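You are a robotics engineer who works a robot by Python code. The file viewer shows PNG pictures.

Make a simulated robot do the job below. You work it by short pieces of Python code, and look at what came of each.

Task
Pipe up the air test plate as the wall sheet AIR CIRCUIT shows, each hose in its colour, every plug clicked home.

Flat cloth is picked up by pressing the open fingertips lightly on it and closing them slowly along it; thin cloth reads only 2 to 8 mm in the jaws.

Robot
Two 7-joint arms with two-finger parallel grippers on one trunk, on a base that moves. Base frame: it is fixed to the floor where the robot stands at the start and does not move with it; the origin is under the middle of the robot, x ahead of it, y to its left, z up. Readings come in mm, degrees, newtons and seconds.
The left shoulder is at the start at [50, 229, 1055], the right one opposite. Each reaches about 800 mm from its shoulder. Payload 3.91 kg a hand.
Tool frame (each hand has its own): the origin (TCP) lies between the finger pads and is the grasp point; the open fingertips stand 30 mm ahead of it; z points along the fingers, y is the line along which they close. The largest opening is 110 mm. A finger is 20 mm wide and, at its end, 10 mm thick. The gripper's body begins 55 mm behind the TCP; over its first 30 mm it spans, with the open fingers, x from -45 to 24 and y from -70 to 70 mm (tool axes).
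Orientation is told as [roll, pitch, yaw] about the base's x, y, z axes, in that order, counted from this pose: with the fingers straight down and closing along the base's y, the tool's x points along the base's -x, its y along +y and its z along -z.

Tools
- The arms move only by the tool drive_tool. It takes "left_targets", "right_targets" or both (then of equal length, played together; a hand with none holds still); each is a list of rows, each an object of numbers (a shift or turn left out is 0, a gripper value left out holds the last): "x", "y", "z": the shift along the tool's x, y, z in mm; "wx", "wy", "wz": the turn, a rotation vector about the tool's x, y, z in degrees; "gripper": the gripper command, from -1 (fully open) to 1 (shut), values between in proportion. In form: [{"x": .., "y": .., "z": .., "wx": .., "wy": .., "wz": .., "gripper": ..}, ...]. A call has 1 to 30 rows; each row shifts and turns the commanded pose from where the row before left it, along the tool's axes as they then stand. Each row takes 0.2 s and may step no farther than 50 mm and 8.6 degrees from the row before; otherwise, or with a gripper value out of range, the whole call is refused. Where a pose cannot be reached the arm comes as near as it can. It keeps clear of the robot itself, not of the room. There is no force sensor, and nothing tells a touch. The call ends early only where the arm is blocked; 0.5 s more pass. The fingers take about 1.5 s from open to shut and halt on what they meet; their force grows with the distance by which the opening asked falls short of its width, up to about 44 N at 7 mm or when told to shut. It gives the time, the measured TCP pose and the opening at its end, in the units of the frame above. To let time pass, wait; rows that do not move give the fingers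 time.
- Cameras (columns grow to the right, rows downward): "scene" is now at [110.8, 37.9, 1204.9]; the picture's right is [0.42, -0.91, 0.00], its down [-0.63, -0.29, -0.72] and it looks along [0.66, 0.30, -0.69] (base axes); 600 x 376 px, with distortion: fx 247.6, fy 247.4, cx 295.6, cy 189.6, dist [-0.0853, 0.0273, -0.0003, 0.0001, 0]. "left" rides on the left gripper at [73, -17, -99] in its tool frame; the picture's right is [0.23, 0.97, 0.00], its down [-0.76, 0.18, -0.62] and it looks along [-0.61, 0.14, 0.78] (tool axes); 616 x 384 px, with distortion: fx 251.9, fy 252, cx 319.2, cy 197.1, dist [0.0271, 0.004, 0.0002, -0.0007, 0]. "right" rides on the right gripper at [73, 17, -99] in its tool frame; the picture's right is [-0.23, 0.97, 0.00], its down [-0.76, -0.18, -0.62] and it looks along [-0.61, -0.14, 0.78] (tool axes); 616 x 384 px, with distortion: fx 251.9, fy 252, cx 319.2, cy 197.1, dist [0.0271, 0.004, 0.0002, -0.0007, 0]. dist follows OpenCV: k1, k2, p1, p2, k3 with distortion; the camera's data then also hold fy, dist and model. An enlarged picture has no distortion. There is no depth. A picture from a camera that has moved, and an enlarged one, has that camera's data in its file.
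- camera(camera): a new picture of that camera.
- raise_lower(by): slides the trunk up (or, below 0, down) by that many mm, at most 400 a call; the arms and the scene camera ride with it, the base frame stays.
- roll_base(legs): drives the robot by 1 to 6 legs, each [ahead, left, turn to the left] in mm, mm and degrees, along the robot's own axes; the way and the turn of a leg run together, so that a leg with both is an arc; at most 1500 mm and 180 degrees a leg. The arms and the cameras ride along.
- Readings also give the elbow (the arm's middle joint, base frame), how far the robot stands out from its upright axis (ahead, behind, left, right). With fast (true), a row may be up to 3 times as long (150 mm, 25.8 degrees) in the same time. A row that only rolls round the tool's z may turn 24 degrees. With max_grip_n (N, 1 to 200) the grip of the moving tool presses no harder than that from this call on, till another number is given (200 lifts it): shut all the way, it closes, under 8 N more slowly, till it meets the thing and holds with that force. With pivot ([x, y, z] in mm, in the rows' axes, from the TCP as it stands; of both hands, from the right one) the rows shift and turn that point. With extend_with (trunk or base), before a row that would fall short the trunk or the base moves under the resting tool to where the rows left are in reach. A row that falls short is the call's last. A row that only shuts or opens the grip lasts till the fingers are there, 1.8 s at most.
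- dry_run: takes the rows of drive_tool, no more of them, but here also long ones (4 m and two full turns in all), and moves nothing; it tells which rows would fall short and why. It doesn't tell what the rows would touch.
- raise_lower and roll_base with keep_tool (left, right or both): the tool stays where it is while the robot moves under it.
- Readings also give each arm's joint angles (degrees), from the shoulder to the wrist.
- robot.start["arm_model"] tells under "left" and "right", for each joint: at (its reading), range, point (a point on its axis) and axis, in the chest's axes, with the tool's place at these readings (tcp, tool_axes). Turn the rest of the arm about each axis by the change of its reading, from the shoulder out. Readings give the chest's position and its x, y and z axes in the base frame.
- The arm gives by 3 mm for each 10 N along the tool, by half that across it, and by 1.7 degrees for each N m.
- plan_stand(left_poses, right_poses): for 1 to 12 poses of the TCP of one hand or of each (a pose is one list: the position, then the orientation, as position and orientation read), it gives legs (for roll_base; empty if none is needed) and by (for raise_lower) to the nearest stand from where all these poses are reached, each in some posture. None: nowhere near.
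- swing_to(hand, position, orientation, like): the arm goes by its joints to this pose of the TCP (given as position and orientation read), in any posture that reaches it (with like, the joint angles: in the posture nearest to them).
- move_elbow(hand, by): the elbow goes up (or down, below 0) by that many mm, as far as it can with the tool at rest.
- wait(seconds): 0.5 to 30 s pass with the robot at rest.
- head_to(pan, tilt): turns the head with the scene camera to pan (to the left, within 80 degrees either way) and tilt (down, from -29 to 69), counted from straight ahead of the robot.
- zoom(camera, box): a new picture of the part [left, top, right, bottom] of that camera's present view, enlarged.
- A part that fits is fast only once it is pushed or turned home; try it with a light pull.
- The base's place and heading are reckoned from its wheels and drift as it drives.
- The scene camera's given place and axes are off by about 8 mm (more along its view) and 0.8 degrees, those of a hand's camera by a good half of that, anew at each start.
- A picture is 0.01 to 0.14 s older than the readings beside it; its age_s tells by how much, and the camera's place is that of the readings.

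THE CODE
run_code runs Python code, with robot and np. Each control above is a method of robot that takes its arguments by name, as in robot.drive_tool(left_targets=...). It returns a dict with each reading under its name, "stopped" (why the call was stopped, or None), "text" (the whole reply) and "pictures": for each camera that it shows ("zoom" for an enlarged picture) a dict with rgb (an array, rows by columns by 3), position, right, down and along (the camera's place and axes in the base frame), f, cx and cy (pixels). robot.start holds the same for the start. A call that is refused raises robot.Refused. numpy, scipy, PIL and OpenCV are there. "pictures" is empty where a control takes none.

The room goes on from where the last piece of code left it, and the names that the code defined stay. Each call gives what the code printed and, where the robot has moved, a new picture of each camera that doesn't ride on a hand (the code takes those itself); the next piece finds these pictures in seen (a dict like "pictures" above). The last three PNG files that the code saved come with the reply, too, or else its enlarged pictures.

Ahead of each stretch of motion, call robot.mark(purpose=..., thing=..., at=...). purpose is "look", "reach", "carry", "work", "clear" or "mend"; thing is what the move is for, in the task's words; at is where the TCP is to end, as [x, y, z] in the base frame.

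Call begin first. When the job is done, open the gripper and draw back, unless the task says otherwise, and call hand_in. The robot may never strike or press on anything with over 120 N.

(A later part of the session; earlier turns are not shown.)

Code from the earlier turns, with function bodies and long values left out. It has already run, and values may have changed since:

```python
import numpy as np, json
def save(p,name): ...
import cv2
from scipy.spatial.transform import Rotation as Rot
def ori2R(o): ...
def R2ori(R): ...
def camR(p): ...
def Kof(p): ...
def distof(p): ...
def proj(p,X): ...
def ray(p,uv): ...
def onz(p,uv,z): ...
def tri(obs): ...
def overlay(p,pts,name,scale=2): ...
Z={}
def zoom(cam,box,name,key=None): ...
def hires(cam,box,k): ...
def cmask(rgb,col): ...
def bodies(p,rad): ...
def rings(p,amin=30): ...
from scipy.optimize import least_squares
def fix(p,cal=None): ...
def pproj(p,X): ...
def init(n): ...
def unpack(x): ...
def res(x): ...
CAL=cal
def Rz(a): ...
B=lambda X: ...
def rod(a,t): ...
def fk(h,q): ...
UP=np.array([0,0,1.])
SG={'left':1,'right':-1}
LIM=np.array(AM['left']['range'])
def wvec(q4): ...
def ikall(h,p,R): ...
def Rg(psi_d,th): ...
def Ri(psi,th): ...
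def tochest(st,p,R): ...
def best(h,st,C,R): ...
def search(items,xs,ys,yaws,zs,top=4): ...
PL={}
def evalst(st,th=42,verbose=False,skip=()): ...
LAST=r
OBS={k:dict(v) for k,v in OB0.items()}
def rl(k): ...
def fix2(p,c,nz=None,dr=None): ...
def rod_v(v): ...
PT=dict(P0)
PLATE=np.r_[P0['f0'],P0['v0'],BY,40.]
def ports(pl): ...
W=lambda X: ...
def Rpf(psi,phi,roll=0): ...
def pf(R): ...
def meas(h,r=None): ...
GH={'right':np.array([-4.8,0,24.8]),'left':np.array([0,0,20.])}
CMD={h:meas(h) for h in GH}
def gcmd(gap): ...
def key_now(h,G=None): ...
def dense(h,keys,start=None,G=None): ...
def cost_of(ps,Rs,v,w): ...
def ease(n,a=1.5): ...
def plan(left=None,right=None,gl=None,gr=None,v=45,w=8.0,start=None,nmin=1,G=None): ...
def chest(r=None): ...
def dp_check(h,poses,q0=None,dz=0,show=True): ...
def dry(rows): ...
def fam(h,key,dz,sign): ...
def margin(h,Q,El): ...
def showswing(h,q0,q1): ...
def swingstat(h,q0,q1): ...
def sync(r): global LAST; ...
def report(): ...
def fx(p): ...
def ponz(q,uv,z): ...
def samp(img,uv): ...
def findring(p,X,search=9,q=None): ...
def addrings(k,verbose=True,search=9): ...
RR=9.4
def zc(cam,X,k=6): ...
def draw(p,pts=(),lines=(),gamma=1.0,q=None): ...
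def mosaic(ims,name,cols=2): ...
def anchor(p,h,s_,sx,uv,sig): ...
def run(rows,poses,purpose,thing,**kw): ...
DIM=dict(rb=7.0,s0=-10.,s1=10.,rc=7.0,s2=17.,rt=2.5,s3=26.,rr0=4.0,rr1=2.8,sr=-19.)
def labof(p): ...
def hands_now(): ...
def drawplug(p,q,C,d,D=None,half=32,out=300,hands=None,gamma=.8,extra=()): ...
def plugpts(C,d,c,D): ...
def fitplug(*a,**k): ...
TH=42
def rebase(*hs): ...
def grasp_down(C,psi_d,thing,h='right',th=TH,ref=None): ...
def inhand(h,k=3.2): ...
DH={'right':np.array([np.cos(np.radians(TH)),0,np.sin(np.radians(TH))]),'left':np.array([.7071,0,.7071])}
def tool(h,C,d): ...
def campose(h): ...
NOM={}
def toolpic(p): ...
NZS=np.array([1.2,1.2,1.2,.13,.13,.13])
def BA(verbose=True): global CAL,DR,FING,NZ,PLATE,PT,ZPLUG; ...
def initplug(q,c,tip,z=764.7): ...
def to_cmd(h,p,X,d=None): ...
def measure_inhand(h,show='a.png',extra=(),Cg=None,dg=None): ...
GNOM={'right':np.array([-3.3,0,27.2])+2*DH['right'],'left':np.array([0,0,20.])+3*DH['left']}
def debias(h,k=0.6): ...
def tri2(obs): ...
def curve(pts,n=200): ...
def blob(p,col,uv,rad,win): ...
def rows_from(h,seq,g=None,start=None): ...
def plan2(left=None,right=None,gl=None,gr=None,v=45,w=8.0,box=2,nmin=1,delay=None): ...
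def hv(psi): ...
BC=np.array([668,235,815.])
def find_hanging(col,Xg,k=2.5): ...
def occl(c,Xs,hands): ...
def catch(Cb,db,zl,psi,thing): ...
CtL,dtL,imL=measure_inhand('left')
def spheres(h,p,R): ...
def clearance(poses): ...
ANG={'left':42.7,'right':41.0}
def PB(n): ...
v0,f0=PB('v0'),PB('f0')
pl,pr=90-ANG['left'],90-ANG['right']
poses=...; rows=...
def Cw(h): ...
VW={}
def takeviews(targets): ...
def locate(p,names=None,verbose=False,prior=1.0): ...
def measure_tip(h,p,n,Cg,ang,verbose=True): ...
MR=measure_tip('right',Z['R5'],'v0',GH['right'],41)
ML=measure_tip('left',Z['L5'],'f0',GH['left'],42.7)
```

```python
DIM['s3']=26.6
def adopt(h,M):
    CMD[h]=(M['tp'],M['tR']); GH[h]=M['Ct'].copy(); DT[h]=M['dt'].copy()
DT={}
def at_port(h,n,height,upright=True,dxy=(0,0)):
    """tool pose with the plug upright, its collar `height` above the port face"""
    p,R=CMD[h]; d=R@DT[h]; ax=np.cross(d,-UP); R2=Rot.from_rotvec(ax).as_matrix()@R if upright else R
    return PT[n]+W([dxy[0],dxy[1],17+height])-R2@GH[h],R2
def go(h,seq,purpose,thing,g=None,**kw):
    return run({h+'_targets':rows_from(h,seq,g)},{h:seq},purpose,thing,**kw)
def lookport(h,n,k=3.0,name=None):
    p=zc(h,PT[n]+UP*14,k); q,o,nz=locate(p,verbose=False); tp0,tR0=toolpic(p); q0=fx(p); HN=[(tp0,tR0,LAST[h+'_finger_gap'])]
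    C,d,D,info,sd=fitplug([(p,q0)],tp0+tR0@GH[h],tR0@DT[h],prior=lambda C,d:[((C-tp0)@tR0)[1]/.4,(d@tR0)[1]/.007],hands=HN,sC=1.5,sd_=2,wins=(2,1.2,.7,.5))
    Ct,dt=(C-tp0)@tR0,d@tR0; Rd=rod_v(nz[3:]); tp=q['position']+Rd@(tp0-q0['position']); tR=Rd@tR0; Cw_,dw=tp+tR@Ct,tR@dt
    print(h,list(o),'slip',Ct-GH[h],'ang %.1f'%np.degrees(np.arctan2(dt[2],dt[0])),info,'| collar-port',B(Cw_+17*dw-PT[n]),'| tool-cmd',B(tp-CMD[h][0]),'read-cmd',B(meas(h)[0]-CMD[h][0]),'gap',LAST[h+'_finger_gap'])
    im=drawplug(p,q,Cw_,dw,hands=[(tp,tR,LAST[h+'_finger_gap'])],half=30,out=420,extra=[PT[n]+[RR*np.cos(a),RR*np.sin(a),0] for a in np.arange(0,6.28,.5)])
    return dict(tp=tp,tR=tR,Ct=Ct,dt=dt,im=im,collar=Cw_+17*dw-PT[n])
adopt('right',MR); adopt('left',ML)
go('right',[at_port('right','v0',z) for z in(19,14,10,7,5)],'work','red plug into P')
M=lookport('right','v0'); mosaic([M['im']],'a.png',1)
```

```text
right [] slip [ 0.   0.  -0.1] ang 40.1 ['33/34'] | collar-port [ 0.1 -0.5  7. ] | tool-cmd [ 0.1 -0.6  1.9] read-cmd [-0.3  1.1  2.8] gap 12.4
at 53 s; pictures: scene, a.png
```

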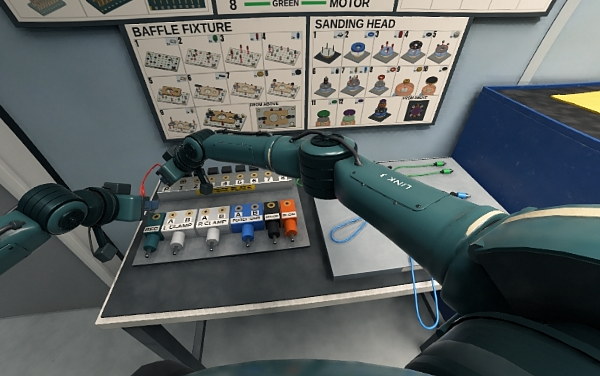

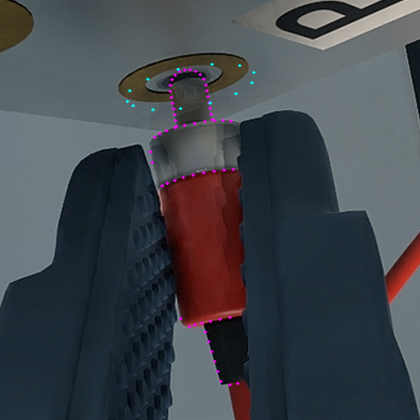

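```python
_cm=cmask
def cmask(rgb,col):
    if col!='brass': return _cm(rgb,col)
    h=cv2.cvtColor(cv2.GaussianBlur(rgb,(0,0),.8),cv2.COLOR_RGB2HSV).astype(int);H,S,V=h[...,0],h[...,1],h[...,2]
    return ((H>15)&(H<36)&(S>60)&(V>28)).astype(np.uint8)
def findring(p,X,search=9,q=None):
    q=q or fx(p)
    if (X-q['position'])@q['along']<20: return None
    if 'ym2' not in p: p['lab']=cv2.cvtColor(cv2.GaussianBlur(p['rgb'].astype(np.float32)/255,(0,0),.5),cv2.COLOR_RGB2Lab); p['ym2']=cmask(p['rgb'],'brass').astype(np.float32)[...,None]
    g=np.arange(-search-11,search+11.01,0.5); gx,gy=np.meshgrid(g,g); uv=pproj(q,np.c_[gx.ravel(),gy.ravel(),0*gx.ravel()]+X)
    m=np.nan_to_num(samp(p['ym2'],uv)).reshape(gx.shape).astype(np.float32)
    t=np.arange(-11,11.01,.5); rr=np.hypot(*np.meshgrid(t,t)); T=np.where((rr>5.8)&(rr<9.0),1,np.where((rr<4.2)|((rr>9.9)&(rr<11)),-1,0)).astype(np.float32)
    cc=cv2.matchTemplate(m,T,cv2.TM_CCORR)/(T>0).sum(); j,i=np.unravel_index(cc.argmax(),cc.shape)
    if cc.max()<0.3: return None
    c=X+[i*.5-search,j*.5-search,0]; ang=np.radians(np.arange(0,360,5)); U=np.c_[np.cos(ang),np.sin(ang),0*ang]; rs=np.arange(7.0,11.8,0.1)
    for it in range(2):
        uv=pproj(q,(c+U[:,None]*rs[None,:,None]).reshape(-1,3)); L=samp(p['lab'],uv).reshape(len(ang),len(rs),3); ok=np.nan_to_num(samp(p['ym2'],uv)).reshape(len(ang),len(rs))[:,:8].mean(1)>0.7
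        ok&=np.isfinite(L).all((1,2))
        if ok.sum()<24: return None
        d=np.linalg.norm((L-L[:,:8].mean(1,keepdims=True))*[.5,1,1],axis=2)[ok]; full=d[:,-8:].mean(1); k=(d>full[:,None]/2).argmax(1).clip(1)
        ii=np.arange(len(k)); fr=(full/2-d[ii,k-1])/(d[ii,k]-d[ii,k-1]+1e-9); r=rs[k-1]+0.1*fr.clip(0,1); Uo=U[ok]; good=full>7
        if good.sum()<24: return None
        f=least_squares(lambda x:np.r_[(r-x[2]-Uo[:,:2]@x[:2])[good],(x[2]-RR)*1.5],[0,0,RR],loss='cauchy',f_scale=0.2); c=c+[f.x[0],f.x[1],0]
    n=(np.abs(f.fun)<0.4).sum()
    if n<24: return None
    return pproj(q,c)[0],c,f.x[2],n
RR=9.43
M=lookport('right','v0',k=2.2); z=zc('right',PT['v0']+UP*3,6)
mosaic([M['im'],(255*(z['rgb']/255.)**.55).astype(np.uint8)],'a.png')
```

```text
right ['v0', 'v1'] slip [ 0.  -0.  -0.1] ang 40.1 ['35/36'] | collar-port [0.3 0.8 8.1] | tool-cmd [0.3 0.7 2.9] read-cmd [-0.3  1.1  2.8] gap 12.4
at 53 s; pictures: a.png
```

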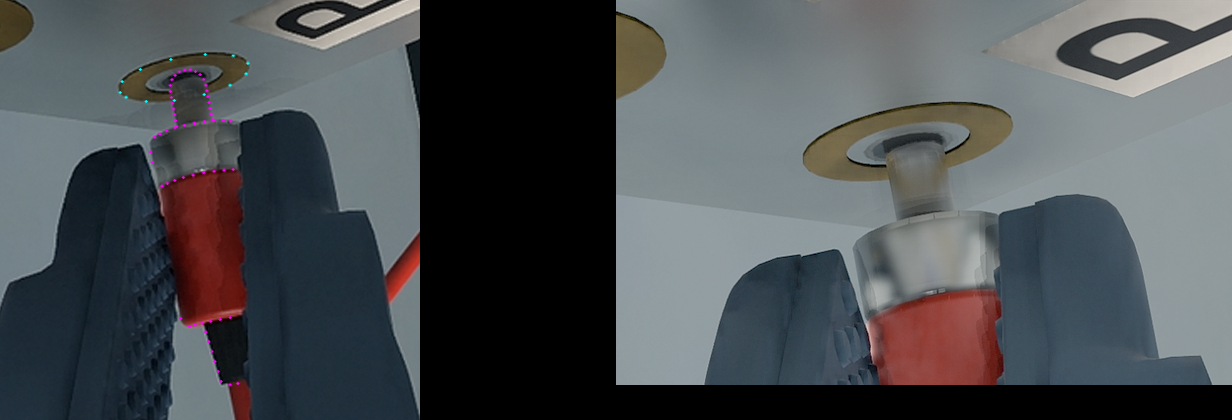

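```python
def rotdev(h,M=None):
    R=CMD[h][1]; return np.round(Rot.from_matrix(R.T@meas(h)[1]).as_rotvec(degrees=True),1), (None if M is None else np.round(Rot.from_matrix(R.T@M['tR']).as_rotvec(degrees=True),1))
print(rotdev('right',M))
go('right',[at_port('right','v0',z) for z in(3,1)],'work','red plug into P')
M=lookport('right','v0',k=2.2); print(rotdev('right',M)); z=zc('right',PT['v0']+UP*3,6)
mosaic([M['im'],(255*(z['rgb']/255.)**.55).astype(np.uint8)],'a.png')
```

```text
(array([-0. , -0.4,  0.3]), array([-0.1, -0.4,  0.1]))
right ['v0', 'v1'] slip [-0.1 -0.1  0.1] ang 40.0 ['35/36'] | collar-port [0.3 0.7 8. ] | tool-cmd [0.1 0.4 6.7] read-cmd [-0.3  0.9  6.5] gap 12.4
(array([-0.1, -0.7,  0.2]), array([-0.1, -0.7,  0.2]))
at 54 s; pictures: scene, a.png
```

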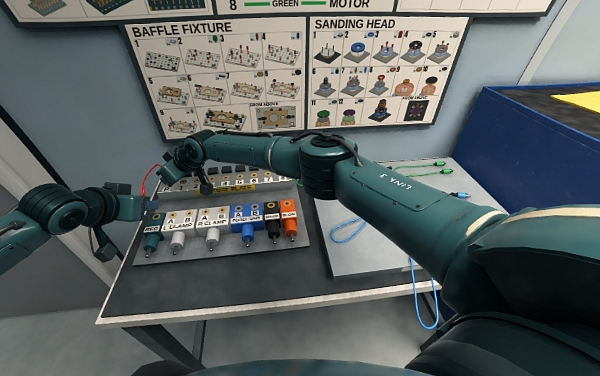

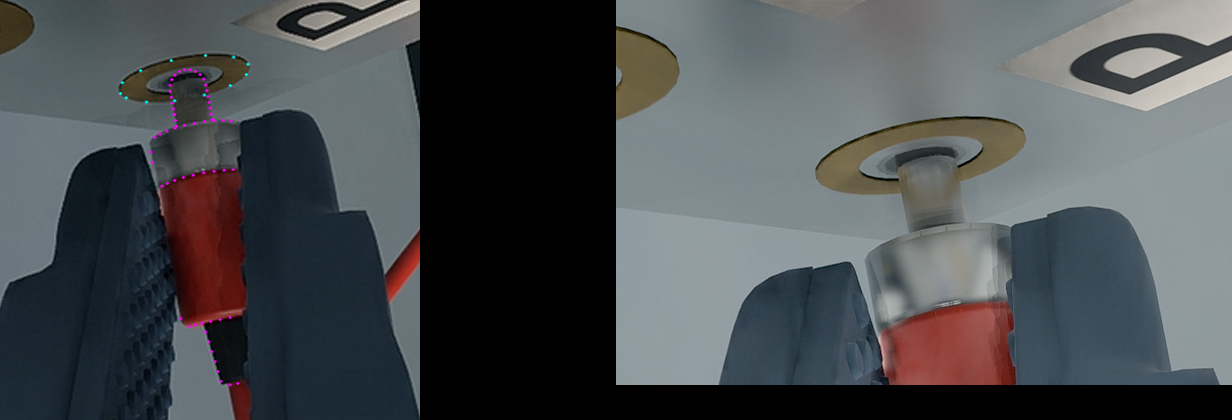

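```python
hh=hv(60)[:2]
go('right',[at_port('right','v0',z,dxy=-e*hh) for z,e in((6,1.0),(6,1.5),(3.5,1.5),(1,1.5))],'work','red plug into P')
M=lookport('right','v0',k=2.2); print(rotdev('right',M)); z=zc('right',PT['v0']+UP*3,6)
mosaic([M['im'],(255*(z['rgb']/255.)**.55).astype(np.uint8)],'a.png')
```

```text
right ['v0', 'v1'] slip [-0.1 -0.   0. ] ang 39.5 ['34/35'] | collar-port [-0.2 -0.4  5.5] | tool-cmd [0.4 0.8 4.3] read-cmd [0.3 0.5 4.2] gap 12.4
(array([-0. , -0.5,  0.2]), array([ 0. , -0.5,  0.1]))
at 55 s; pictures: scene, a.png
```

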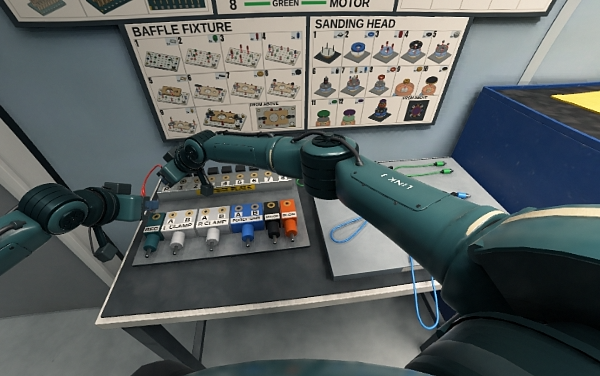

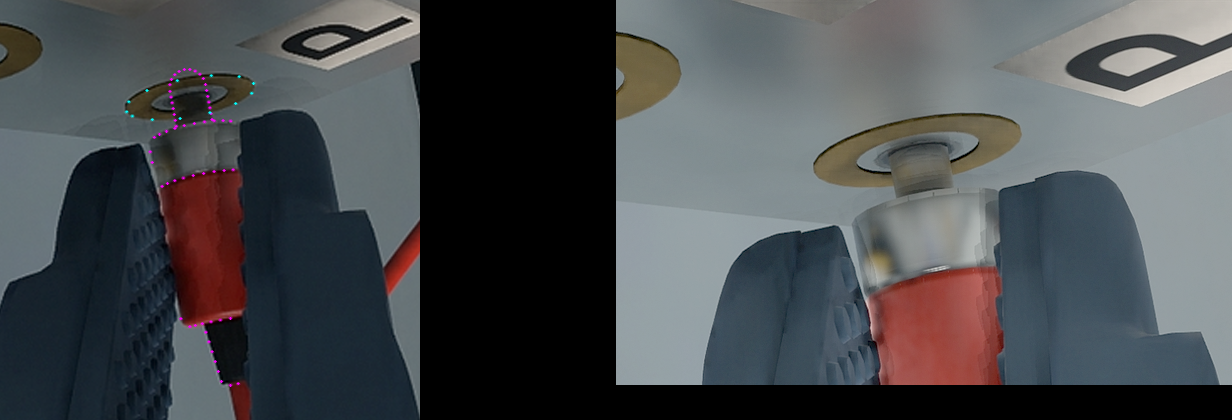

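```python
go('right',[at_port('right','v0',z,dxy=-1.3*hh) for z in(-1,-3)],'work','red plug into P')
M=lookport('right','v0',k=2.2); print(rotdev('right',M)); z=zc('right',PT['v0']+UP*3,6)
mosaic([M['im'],(255*(z['rgb']/255.)**.55).astype(np.uint8)],'a.png')
```

```text
right ['v0', 'v1'] slip [-0.   0.  -0.1] ang 39.3 ['34/35'] | collar-port [-0.5 -0.7  4.1] | tool-cmd [0.2 0.4 6.8] read-cmd [0.2 0.4 5.8] gap 12.4
(array([-0.1, -0.6,  0.1]), array([ 0. , -0.6,  0.3]))
at 55 s; pictures: scene, a.png
```

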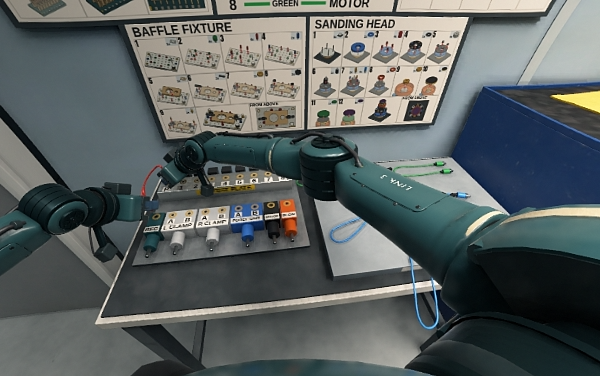

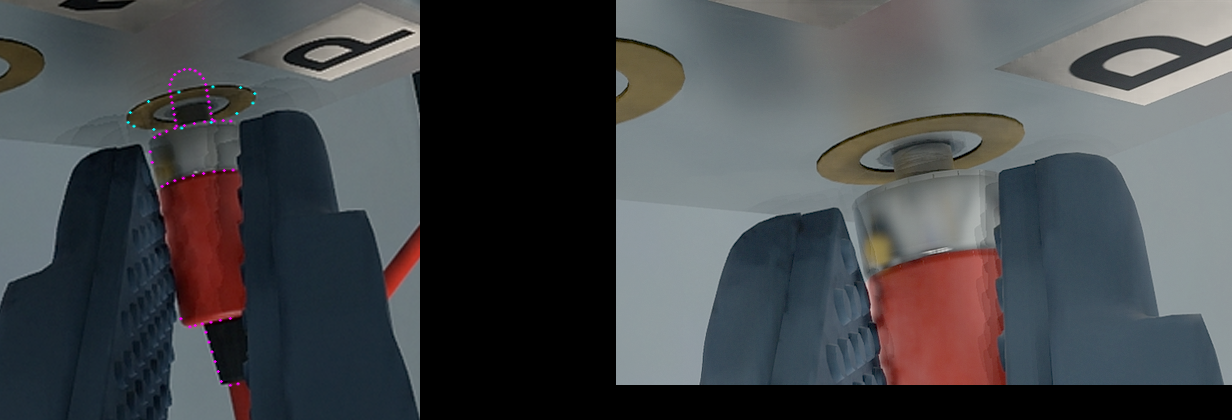

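```python
go('right',[at_port('right','v0',z,dxy=-1.0*hh) for z in(-5,-7)],'work','red plug into P')
M=lookport('right','v0',k=2.2); print(rotdev('right',M)); z=zc('right',PT['v0']+UP*3,6)
mosaic([M['im'],(255*(z['rgb']/255.)**.55).astype(np.uint8)],'a.png')
```

```text
right ['v1'] slip [-0.5 -0.1  0.5] ang 40.1 ['34/36'] | collar-port [-0.7 -0.6  0.3] | tool-cmd [-0.8 -0.5  7. ] read-cmd [0.4 0.3 6.3] gap 12.4
(array([-0.1, -0.6,  0.1]), array([-0. , -0.5,  0.1]))
at 56 s; pictures: scene, a.png
```

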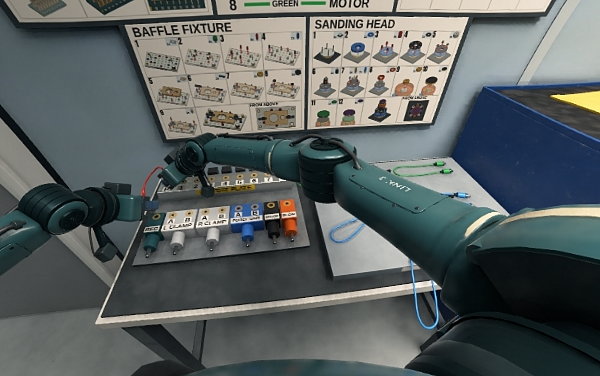

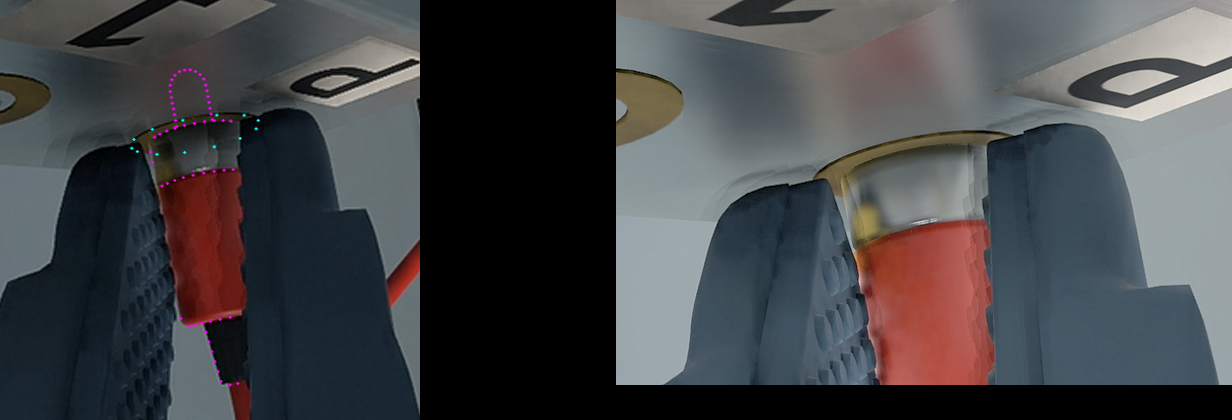

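```python
go('right',[at_port('right','v0',z,dxy=-1.0*hh) for z in(-2,3)],'work','light pull on red plug in P')
M=lookport('right','v0',k=2.2); print(rotdev('right',M)); z=zc('right',PT['v0']+UP*3,6)
mosaic([M['im'],(255*(z['rgb']/255.)**.55).astype(np.uint8)],'a.png')
```

```text
right ['v0', 'v1'] slip [-0.4 -0.1  0.4] ang 39.9 ['33/35'] | collar-port [-0.8 -0.6  0.3] | tool-cmd [-0.5 -0.1 -2.7] read-cmd [ 0.6  0.6 -3.4] gap 12.4
(array([-0. ,  0.2,  0.2]), array([-0.2,  0.1,  0.2]))
at 57 s; pictures: scene, a.png
```

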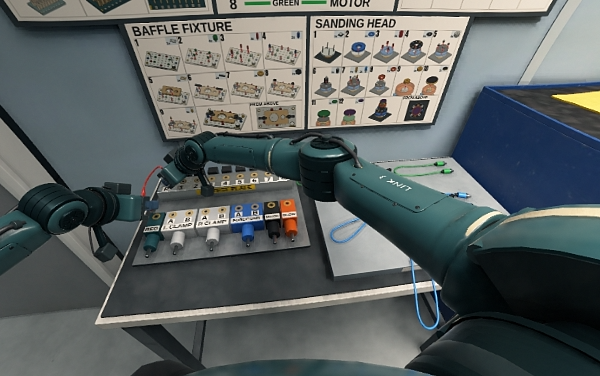

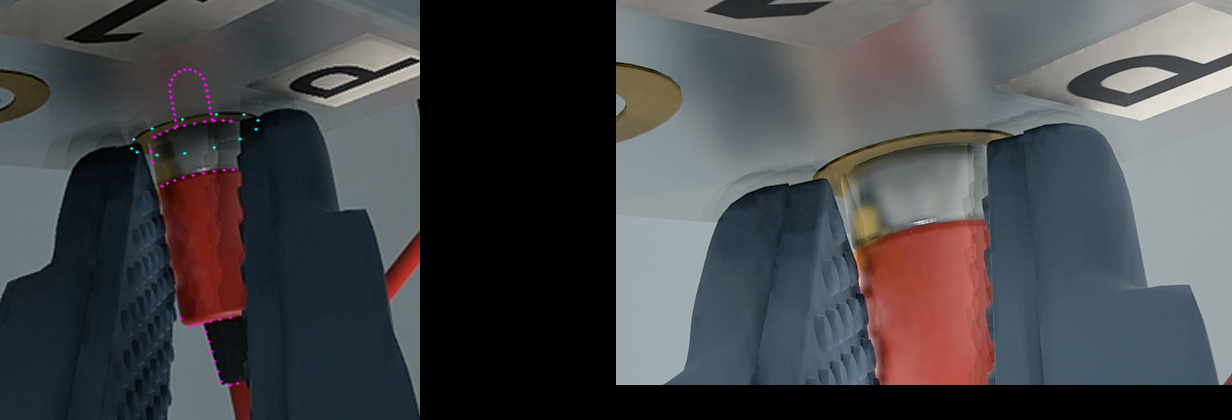

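```python
DIM.update(rb=7.0,rc=7.0)
M=lookport('right','v0',k=2.2)
ML=lookport('left','f0',k=2.2); adopt('left',ML)
seqL=[at_port('left','f0',z) for z in(17,13,10,7,4)]; seqR=[at_port('right','v0',1,dxy=-1.0*hh)]*5
run({'right_targets':rows_from('right',seqR,(28,0.3)),'left_targets':rows_from('left',seqL)},{'right':seqR,'left':seqL},'work','red plug into REG')
M=lookport('left','f0',k=2.2); print(rotdev('left',M)); z=zc('left',PT['f0']+UP*3,6)
mosaic([M['im'],(255*(z['rgb']/255.)**.55).astype(np.uint8)],'a.png')
```

```text
right ['v0', 'v1'] slip [-0.4 -0.1  0.4] ang 39.7 ['35/36'] | collar-port [-1.1 -1.   0.5] | tool-cmd [-0.8 -0.4 -2.5] read-cmd [ 0.6  0.6 -3.4] gap 12.4
left ['f0', 'f1', 'f2', 'v2', 'v3', 'v4'] slip [ 0.1 -0.  -0.1] ang 42.1 ['48/52'] | collar-port [-1.   0.1 20.5] | tool-cmd [ 0.2  0.  -0.6] read-cmd [ 2.  -3.  -1.2] gap 12.5
left ['f0', 'f1', 'f2', 'v2', 'v3', 'v4'] slip [-0.1 -0.1  0.1] ang 42.0 ['47/51'] | collar-port [-1.3  0.3  7.2] | tool-cmd [-1.3  0.4  3.3] read-cmd [-0.8 -0.2  3.1] gap 12.5
(array([-0. ,  0.2, -0. ]), array([-0. ,  0.1,  0. ]))
at 58 s; pictures: scene, a.png
```

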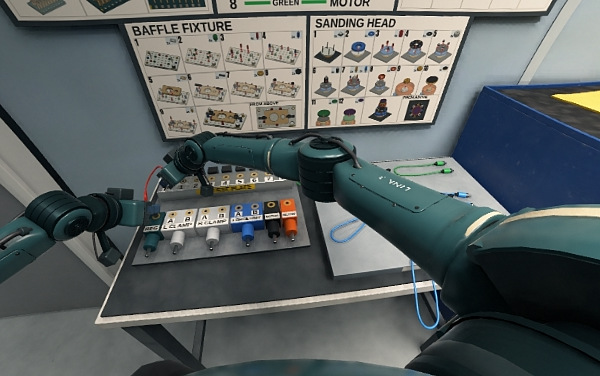

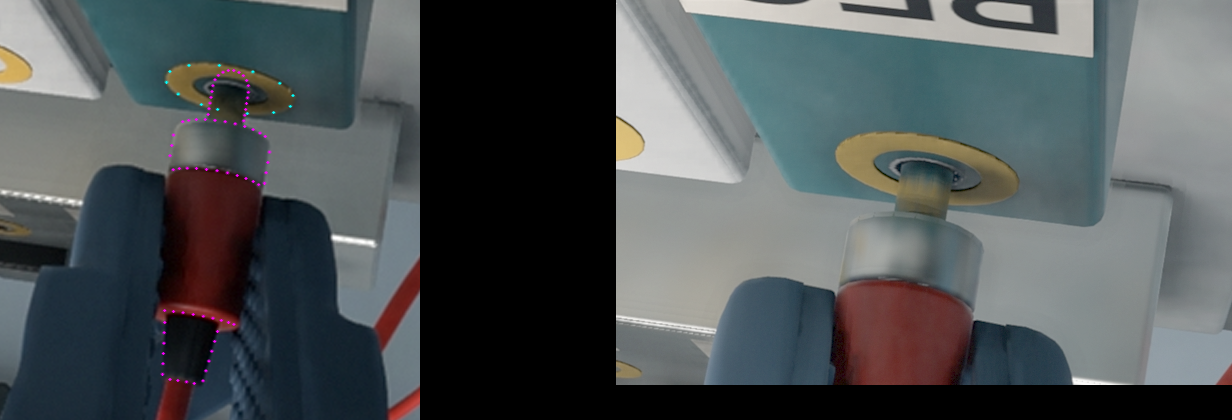

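```python
go('left',[at_port('left','f0',z) for z in(1,-2,-5,-7)],'work','red plug into REG')
M=lookport('left','f0',k=2.2); ims=[M['im']]
if M['collar'][2]<1.8:
    dxy=B(M['collar'])[:2]*0.6
    go('left',[at_port('left','f0',z,dxy=dxy) for z in(-2,M['collar'][2]+3)],'work','light pull on red plug in REG')
    M=lookport('left','f0',k=2.2); ims.append(M['im'])
mosaic(ims,'a.png')
```

```text
left ['f0', 'f1', 'f2', 'v2', 'v3', 'v4'] slip [ 0.1 -0.1 -0.1] ang 41.5 ['46/50'] | collar-port [-1.7  0.5  3.7] | tool-cmd [-1.5  0.5 10.6] read-cmd [-1.  -0.6  9.7] gap 12.5
at 59 s; pictures: scene, a.png
```

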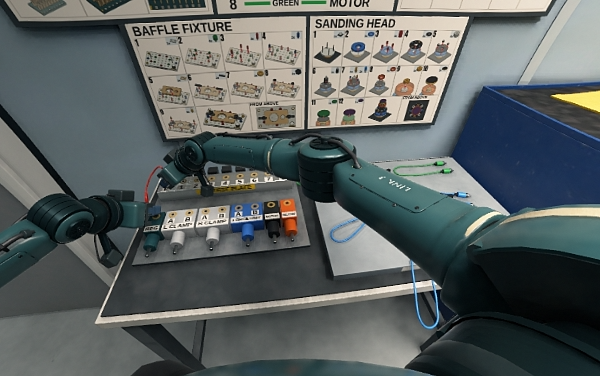

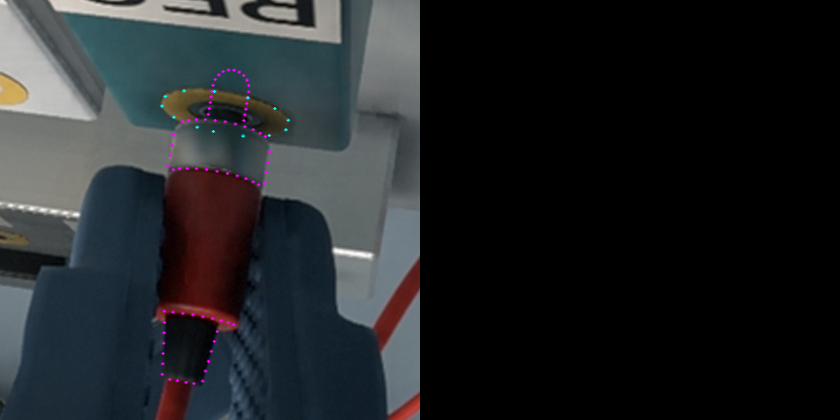

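```python
hl=hv(-15)[:2]
go('left',[at_port('left','f0',z,dxy=hl*1.0) for z in(-8.5,-10)],'work','red plug into REG')
M=lookport('left','f0',k=2.2); ims=[M['im']]
if M['collar'][2]<1.8:
    dxy=B(M['collar'])[:2]
    go('left',[at_port('left','f0',z,dxy=dxy*e) for z,e in((-3,.5),(M['collar'][2]+3,1))],'work','light pull on red plug in REG')
    M=lookport('left','f0',k=2.2); ims.append(M['im'])
mosaic(ims,'a.png')
```

```text
left ['f0', 'f1', 'f2', 'v2', 'v3', 'v4'] slip [ 0.4 -0.1 -0.4] ang 40.7 ['37/51'] | collar-port [-2.2  0.7  0.1] | tool-cmd [-2.2  0.6 10. ] read-cmd [-2.3  0.7  9.6] gap 12.5
left ['f0', 'f1', 'f2', 'v2', 'v3', 'v4'] slip [-0.3  0.   0.2] ang 42.3 ['46/50'] | collar-port [-0.6  0.3  0.1] | tool-cmd [ 1.5 -0.3 -2.8] read-cmd [ 1.2 -0.1 -3.2] gap 12.5
at 60 s; pictures: scene, a.png
```

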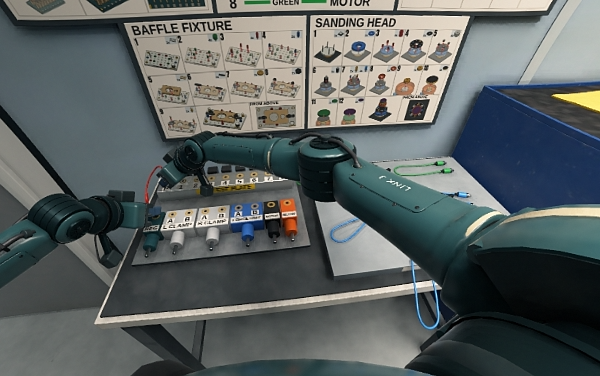

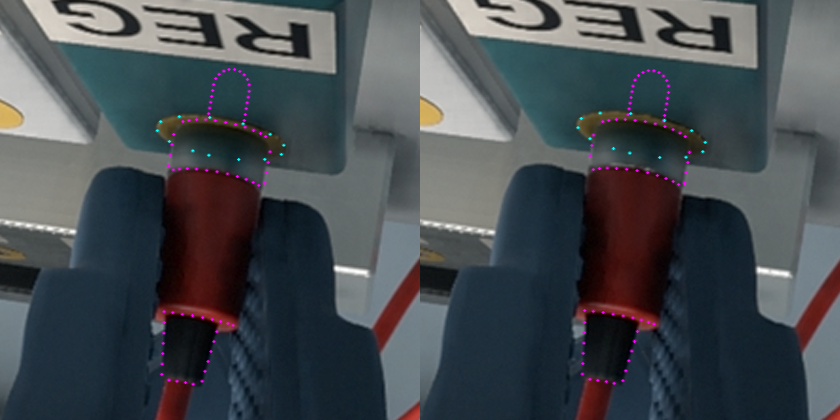

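```python
_ik=ikall
def ikall(h,p,R):
    o=_ik(h,p,R)
    if o is None: return None
    Q,E=o; Q2=Q.copy(); wrap=lambda x:(x+180)%360-180
    Q2[:,0]=wrap(Q[:,0]+180); Q2[:,1]=180-Q[:,1]; Q2[:,2]=wrap(Q[:,2]+180); k=Q2[:,1]<147
    return np.r_[Q,Q2[k]],np.r_[E,E[k]]
def margin(h,Q,El):
    m=np.minimum(Q-LIM[:,0],LIM[:,1]-Q); m[:,3]=np.minimum(Q[:,3]-15,144-Q[:,3]); m=m.min(1)
    return np.minimum(np.minimum(m,(np.hypot(El[:,0],El[:,1])-240)/3),20-Q[:,2])
GH['right']=GNOM['right'].copy()
for dz in(0,100,200):
    print('dz',dz)
    for n in('y2a','y2b','y1l','y1r','b2a','b2b','y3a','y3b','g2a','g1a','b1r'):
        k=[*(PL[n][0]+[3,8,1]),PL[n][1]+180,-42]; print('  ',n,fam('right',k,dz,-1))
Z['S6h']=hires('scene',[290,150,540,300],4.5); save(Z['S6h'],'a.png')
```

```text
dz 0
   y2a (27, array([ -21,  120,  -66,   90, -136,  -59,   29]))
   y2b (24, array([ -15,  123,  -73,  100, -135,  -55,   23]))
   y1l (21, array([  5, 126, -90, 118, -80, -35,  11]))
   y1r (22, array([  0, 125, -90, 110, -88, -39,  23]))
   b2a (20, array([-46, 116,  -1,  88,  85, -76, -35]))
   b2b (20, array([  90,   77, -115,   75,   65,  -95,  -46]))
   y3a (20, array([  96,   46, -127,   69,   80,  -95,  -37]))
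   y3b (22, array([  91,   41, -123,   53,   79,  -93,  -46]))
   g2a (21, array([  95,   37, -125,   67,   80,  -94,  -38]))
   g1a (35, array([  82,   65, -106,   51,   60,  -80,  -71]))
   b1r (-5, array([-38, 134, -42, 149, -19, -67, -12]))
dz 100
   y2a (25, array([ -36,  104,  -48,   79, -139,  -53,   28]))
   y2b (33, array([ -32,  107,  -57,   89, -131,  -51,   17]))
   y1l (37, array([ -6, 108, -84, 107, -70, -42,   1]))
   y1r (40, array([  0, 107, -90,  99, -79, -40,  11]))
   b2a (32, array([  73,   74, -112,   77,   65,  -83,  -35]))
   b2b (33, array([  70,   68, -109,   63,   68,  -82,  -42]))
   y3a (28, array([  79,   41, -119,   55,   76,  -87,  -37]))
   y3b (21, array([ 62,  34, -76,  36,  43, -94, -54]))
   g2a (26, array([  77,   32, -115,   53,   71,  -89,  -39]))
   g1a (16, array([ 42,  39,   1,  31, -15, -77, -92]))
   b1r (10, array([  60,   96, -129,  134,  -18,  -62,  -53]))
dz 200
   y2a (19, array([-37,  64,   1,  60, 145, -53,  64]))
   y2b (21, array([  40,   85, -122,   71, -143,  -47,   23]))
   y1l (10, array([-56,  88, -31,  90, -71, -39,  -3]))
   y1r (59, array([ -4,  88, -86,  82, -78, -40,  10]))
   b2a (42, array([  52,   61, -101,   57,   65,  -73,  -36]))
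   b2b (22, array([ 26,  38,  -5,  37,  -2, -85, -67]))
   y3a (7, array([ 45,  13,  12,  22, -41, -83, -66]))
   y3b (-99, None)
   g2a (-2, array([ 52,   5,  20,  13, -56, -77, -65]))
   g1a (-99, None)
   b1r (29, array([-33,  71, -35, 115, -25, -57, -58]))
at 60 s; pictures: a.png
```

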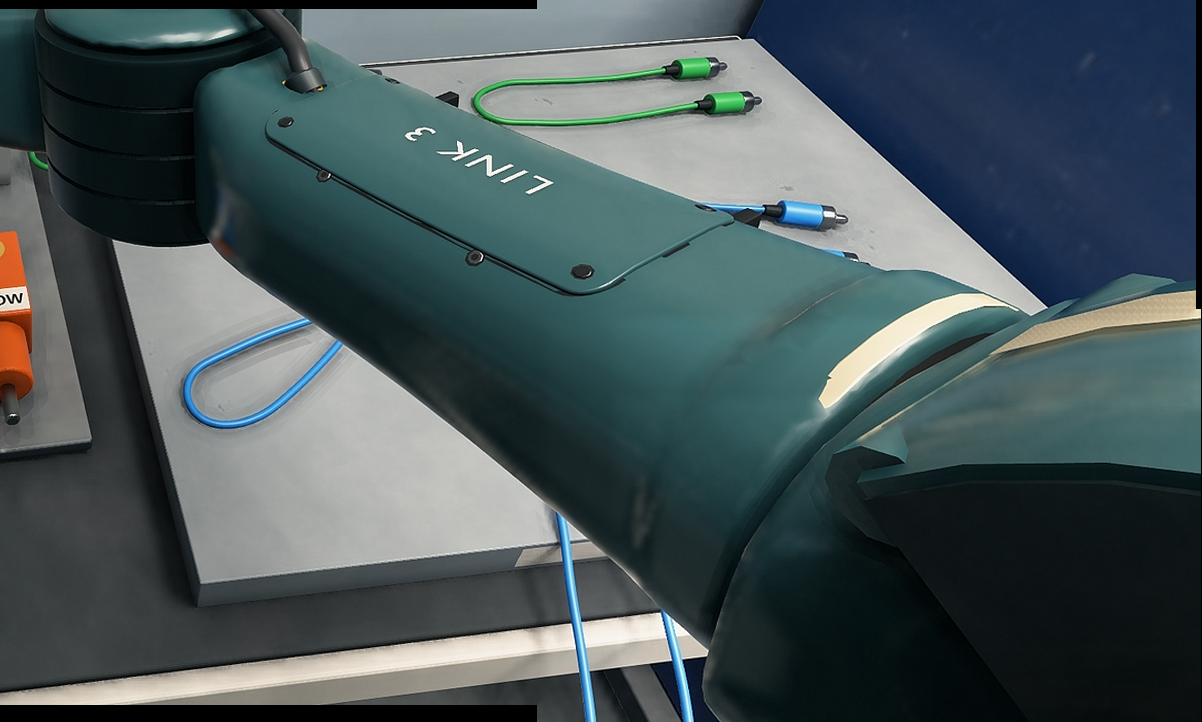

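```python
def backoff(h,d=45):
    k=key_now(h); return [*(k[:3]-hv(k[3])*d*.8+[0,0,d*.6]),k[3],k[4]]
def with_release(rows,poses,h='left',gap=28):
    """prepend one row that opens hand h; the other hand rests for it"""
    for hh_ in poses:
        rows[hh_+'_targets'].insert(0,{'gripper':gcmd(gap)} if hh_==h else {}); poses[hh_].insert(0,CMD[hh_])
def release(h,thing,gap=28):
    robot.mark(purpose='clear',thing=thing,at=[float(v) for v in CMD[h][0]]); sync(robot.drive_tool(**{h+'_targets':[{'gripper':gcmd(gap)}]}))
GH['left']=GNOM['left'].copy()
y3a=B(ponz(fx(Z['S3h']),(557.3,176.9),764)[0]); print(y3a,PL['y3a'])
rows,poses=plan2(right=[backoff('right'),[810,380,900,66,25],[800,120,900,76,-20],[*(y3a+[0,0,55]),79,-42]],left=[backoff('left'),[620,470,870,-25,45]],gr=(32,.3),gl=(44,.6),box=2)
with_release(rows,poses)
print(dry({k:[dict(dict(x=0,y=0,z=0,wx=0,wy=0,wz=0),**r) for r in v] for k,v in rows.items()}),clearance(poses))
```

```text
[799.9  -3.2 764. ] (array([792.9, -13.6, 763.5]), np.float64(-100.96588282727778))
(17, 'every row is in reach') hand clearance 41 (row 0), plug distance max 509
at 60 s; pictures: scene
```

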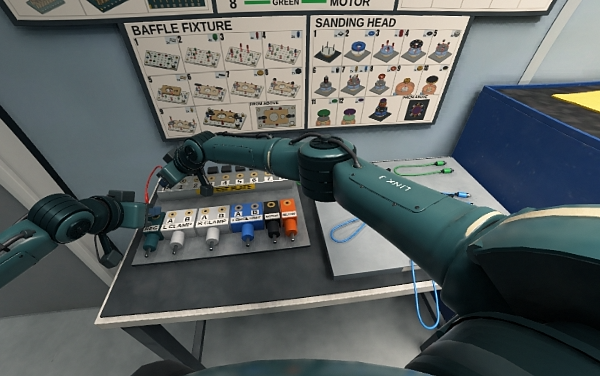

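```python
for h in poses: rows[h+'_targets'].pop(0); poses[h].pop(0)
release('left','red plug in REG')
run(rows,poses,'reach','yellow hose plug (port 1)'); report()
ZM=763.8
def measure_lying(col,Xg,psi_d,h='right'):
    p=zc(h,Xg,3); q=fx(p); tp,tR=toolpic(p); HN=[(tp,tR,LAST[h+'_finger_gap'])]; sc=q['f']/((Xg-q['position'])@q['along'])
    uv=blob(p,col,pproj(q,Xg)[0],int(sc*4),sc*22)
    if uv is None: print('no plug found'); save(p,'a.png'); return None
    out=[]
    for dp in(0,-10,10,-20,20):
        C,d,D,info,sd=fitplug([(p,q)],ponz(q,uv,ZM)[0],W(hv(psi_d+dp)),prior=lambda C,d:[d[2]/.05,(C[2]-ZM)/2.],hands=HN); out.append((int(info[0].split('/')[0]),C,d,info,sd))
        if out[-1][0]>0.9*int(info[0].split('/')[1]) and out[-1][0]>50: break
    _,C,d,info,sd=max(out,key=lambda a:a[0]); dB=B(d); print('plug',B(C),'dir %.1f rise %.1f'%(np.degrees(np.arctan2(dB[1],dB[0])),np.degrees(np.arcsin(dB[2]))),info,sd,'pic-cmd',B(tp-CMD[h][0]))
    return dict(p=p,C=C,d=d,im=drawplug(p,q,C,d,hands=HN,out=385))
debias('right');debias('left')
ML_=measure_lying('yellow',W(y3a),-101)
mosaic([ML_['p']['rgb'],ML_['im']],'a.png')
```

```text
left G [622.4 469.2 871.2] pf [-25.1  45.2   0.3] dev [ 2.3 -0.9  1.2] gap 43.5 q [ 67  34 -72 121  48 -68  40] el [333. 784. 956.]
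right G [799.1  -4.4 817.7] pf [ 79.  -41.8   0.2] dev [-0.7 -1.3 -1.2] gap 32.6 q [ 101   48 -124   71   79 -101  -40] el [ 593.  -16. 1082.]
t 64.6 chest [ 186.8  314.9 1054. ]
plug [798.8  -3.3 764.2] dir -97.9 rise 0.2 ['74/75'] [0.1 0.2 0.8 0.8 1.3] pic-cmd [-0.7 -0.4 -0.7]
at 65 s; pictures: scene, a.png
```

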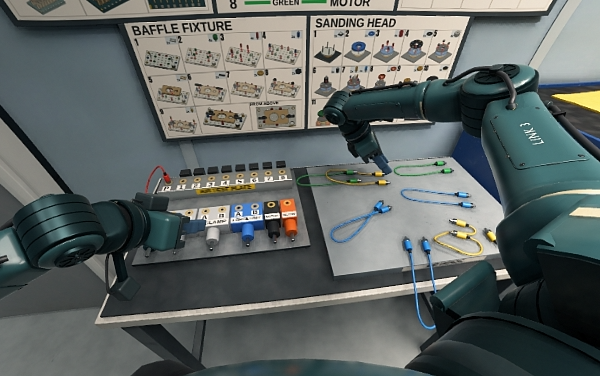

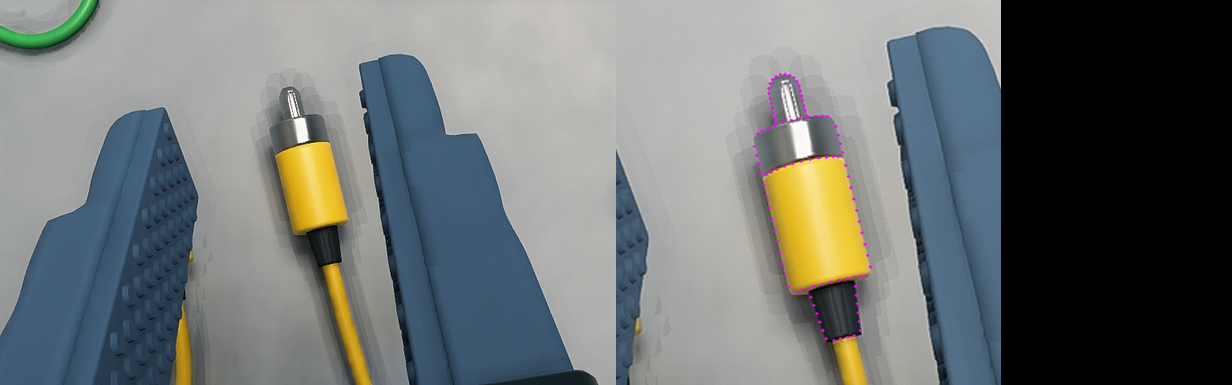

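```python
def pick(M,thing,h='right',gap=None):
    GH[h]=GNOM[h].copy(); Cc,dc=to_cmd(h,M['p'],M['C'],M['d']); c=B(Cc); c[2]=.6*c[2]+.4*ZM; dB=B(dc); k=key_now(h)
    psi=np.degrees(np.arctan2(dB[1],dB[0]))+180; psi-=360*round((psi-k[3])/360); print('pick at',c,round(psi,1))
    rows,poses=plan2(**{h:[[c[0],c[1],c[2]+20,psi,-TH],[*c,psi,-TH]]},v=22,gr=gap)
    rows[h+'_targets'].append({'gripper':1.0}); poses[h].append(poses[h][-1])
    run(rows,poses,'reach',thing); report()
    Ct,dt,im=measure_inhand(h); return Ct,dt,im
def hold(h,Ct,dt): GH[h]=Ct*[1,0,1]; DT[h]=dt*[1,0,1]; ANG[h]=np.degrees(np.arctan2(dt[2],dt[0]))
Ct,dt,im=pick(ML_,'yellow hose plug (port 1)'); hold('right',Ct,dt)
mosaic([im,hires('scene',[295,150,415,215],6)['rgb']],'a.png')
```

```text
pick at [799.7  -3.1 764.5] 82.2
left G [622.1 469.3 871.1] pf [-25.1  45.2   0.3] dev [ 0.6 -0.5  0.4] gap 43.5 q [ 67  34 -72 121  48 -68  40] el [333. 783. 956.]
right G [799.8  -0.5 764.5] pf [ 82.4 -42.3  -0. ] dev [ 0.1  2.8 -0.1] gap 11.8 q [  95   46 -125   69   78  -95  -38] el [ 596.   -6. 1061.]
t 66.5 chest [ 185.6  314.9 1054.6]
right in hand [-0.4  0.2 29.8] along 1.9 up -0.0 angle 42.2 side 0.0 ['43/46'] [0.2 0.3 0.9 0.8 1.2]
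at 67 s; pictures: scene, a.png
```

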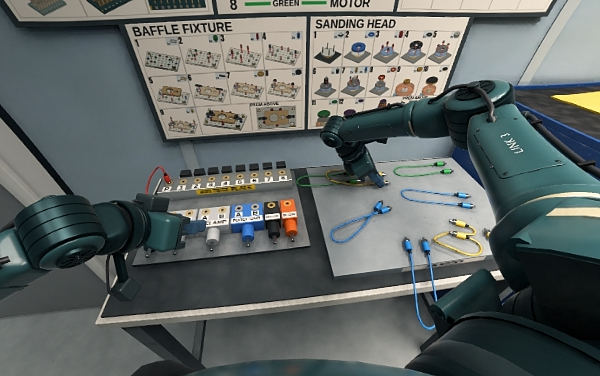

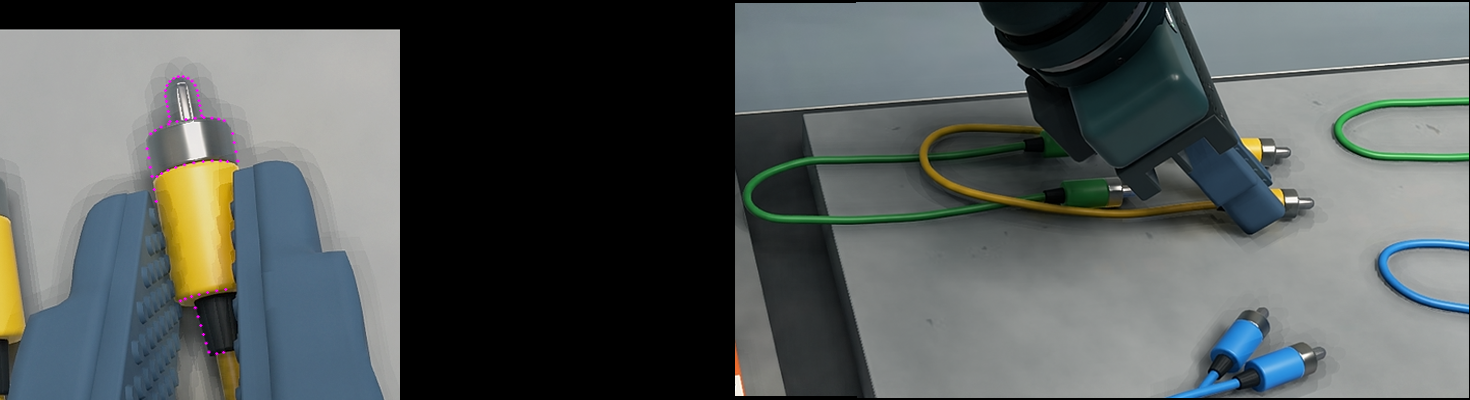

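```python
GNOM['right']=np.array([-3.3,0,27.2])+0.5*DH['right']
debias('right')
rows,poses=plan2(right=[[802,-15,850,80,-38],[800,-35,970,72,5],[785,-30,1078,62,45]],v=36,box=3)
t=dry(rows); print(t)
if 'every row' in t[1]:
    run(rows,poses,'carry','yellow hose'); report()
    save(hires('scene',[290,20,470,240],3.2),'a.png')
```

```text
(16, 'every row is in reach')
left G [622.5 469.1 871. ] pf [-25.1  45.2   0.3] dev [ 1.1 -0.7  0.3] gap 43.5 q [ 67  34 -72 121  48 -68  40] el [333. 783. 956.]
right G [ 786.3  -30.9 1076.1] pf [61.7 45.2  0.3] dev [ 1.3 -0.9 -2. ] gap 12.0 q [126  85 -94  70 119 -93 -48] el [ 455. -160. 1082.]
t 70.3 chest [ 186.8  314.9 1054.8]
at 72 s; pictures: scene, a.png
```

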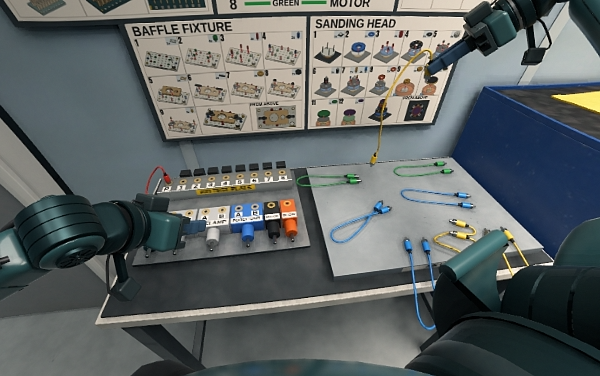

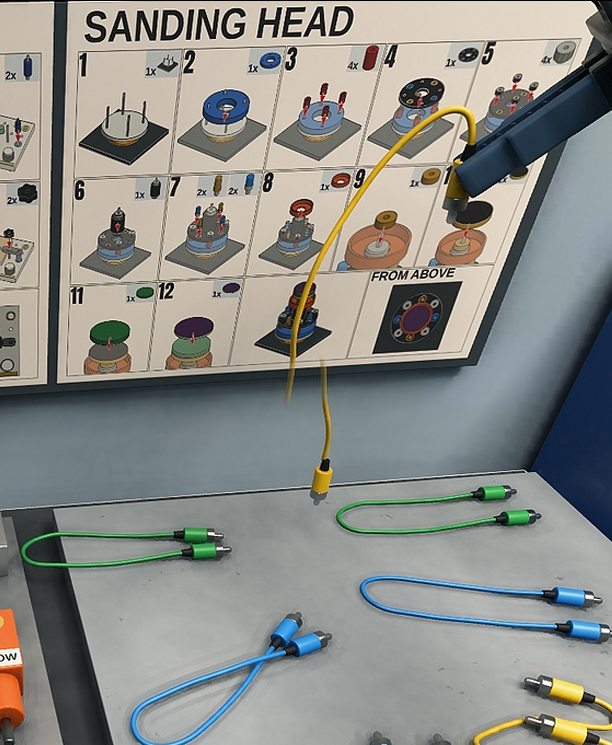

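```python
def hang_offset(col,dz=-255):
    A=Cw('right'); Xg=A+W(hv(key_now('right')[3])*50)+UP*dz; p=zc('scene',Xg,4); q=fx(p); uv=blob(p,col,pproj(q,Xg)[0],6,220)
    if uv is None: return None
    X=ponz(q,uv,A[2]+dz)[0]; return B(X-A)
print([hang_offset('yellow',dz) for dz in(-240,-255,-270)])
save(zc('scene',Cw('right')-UP*150,1.6),'a.png')
```

```text
[array([  24.9,   45.6, -240. ]), array([  40.1,   38.6, -255. ]), array([  43.5,   27.1, -270. ])]
at 79 s; pictures: a.png
```

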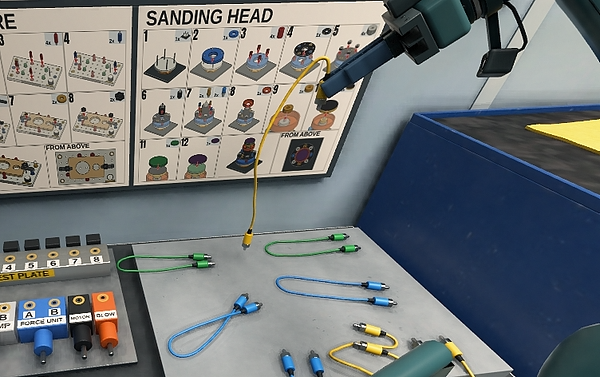

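```python
def check(rows):
    t=dry({k:[dict(dict(x=0,y=0,z=0,wx=0,wy=0,wz=0),**r) for r in v] for k,v in rows.items()}); 
    if 'every row' not in t[1]: print(t)
    return 'every row' in t[1]
def settle_measure(col,Xg,maxwait=6):
    prev=None
    for i in range(maxwait+1):
        S=[]
        for j in range(3):
            zl=zc('left',Xg,2.2); ql=fx(zl); sc=ql['f']/((Xg-ql['position'])@ql['along']); a=blob(zl,col,pproj(ql,Xg)[0],int(sc*4),sc*45); S.append(a)
        if any(a is None for a in S): print('not found',S); save(zl,'a.png'); return None
        S=np.array(S if prev is None else S+[prev]); sp=np.ptp(S,axis=0).max()/sc; prev=S[2]
        print('swing %.1f mm'%sp)
        if sp<2.5 and (i>0 or sp>0): break
        if i<maxwait: sync(robot.wait(seconds=0.7))
    zl=zc('left',Xg,2.2); ql=fx(zl); a=blob(zl,col,pproj(ql,Xg)[0],int(sc*4),sc*45)
    dep=(Xg-ql['position'])@ql['along']; ray_=np.r_[(a-[ql['cx'],ql['cy']])/ql['f'],1]@np.array([ql['right'],ql['down'],ql['along']]); X=ql['position']+ray_*dep
    zs=zc('scene',X,6); qs=fx(zs); b=blob(zs,col,pproj(qs,X)[0],10,110); V=[(zl,ql)]
    if b is not None:
        X2,e=tri2([(ql,a),(qs,b)]); print('stereo',B(X2),round(e,1))
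        if e<3: X=X2; V.append((zs,qs))
    out=[]
    for dd in((0,) if len(V)==2 else (0,-12,12,-24,24)):
        for tl in((0,0),(.2,0),(-.2,0),(0,.2),(0,-.2)):
            C,d,D,info,sd=fitplug(V,X+ray_*dd,np.r_[tl,-1.],sd_=15,sC=8); n=[list(map(int,s_.split('/'))) for s_ in info]; out.append((sum(a_[0] for a_ in n),C,d,info,sd))
            if n[0][0]>.9*n[0][1] and n[0][0]>55: break
        else: continue
        break
    _,C,d,info,sd=max(out,key=lambda a:a[0]); print('hanging',B(C),B(d)*100,info,sd)
    mosaic([zl['rgb'][:,100:516]]+[drawplug(p,q,C,d,out=385) for p,q in V],'a.png',3)
    return C,d,zl
def to_catch(A,thing,Bc=BC,psiR=55,psiL=-35,via=None,viaL=None):
    GH['left']=GNOM['left'].copy(); debias('right'); debias('left')
    rows,poses=plan2(right=(via or [])+[[*A,psiR,45]],left=(viaL or [])+[[*(Bc-55*hv(psiL)+[0,0,5]),psiL,45]],box=5,v=38,gl=44)
    if check(rows): run(rows,poses,'reach',thing); report(); return True
if to_catch([637,192,1072],'yellow hose, second plug'): HM=settle_measure('yellow',W(BC))
```

```text
left G [622.2 264.8 821. ] pf [-34.7  44.8  -0.2] dev [-0.7 -1.8  1.1] gap 43.5 q [ 64   2 -83 104  35 -69  46] el [421. 634. 921.]
right G [ 636.5  190.3 1073.1] pf [55.2 45.2  0.4] dev [-0.3 -1.9  1. ] gap 12.0 q [124  89 -84 129 110 -75  11] el [ 434. -170. 1070.]
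t 82.2 chest [ 186.6  314.8 1054.3]
swing 6.5 mm
swing 0.1 mm
stereo [666.1 219.6 816.2] 0.1
hanging [669.1 218.8 816.5] [ -3.    4.7 -99.8] ['46/77', '61/77'] [0.2 0.1 0.1 0.6 0.5]
at 85 s; pictures: scene, a.png
```

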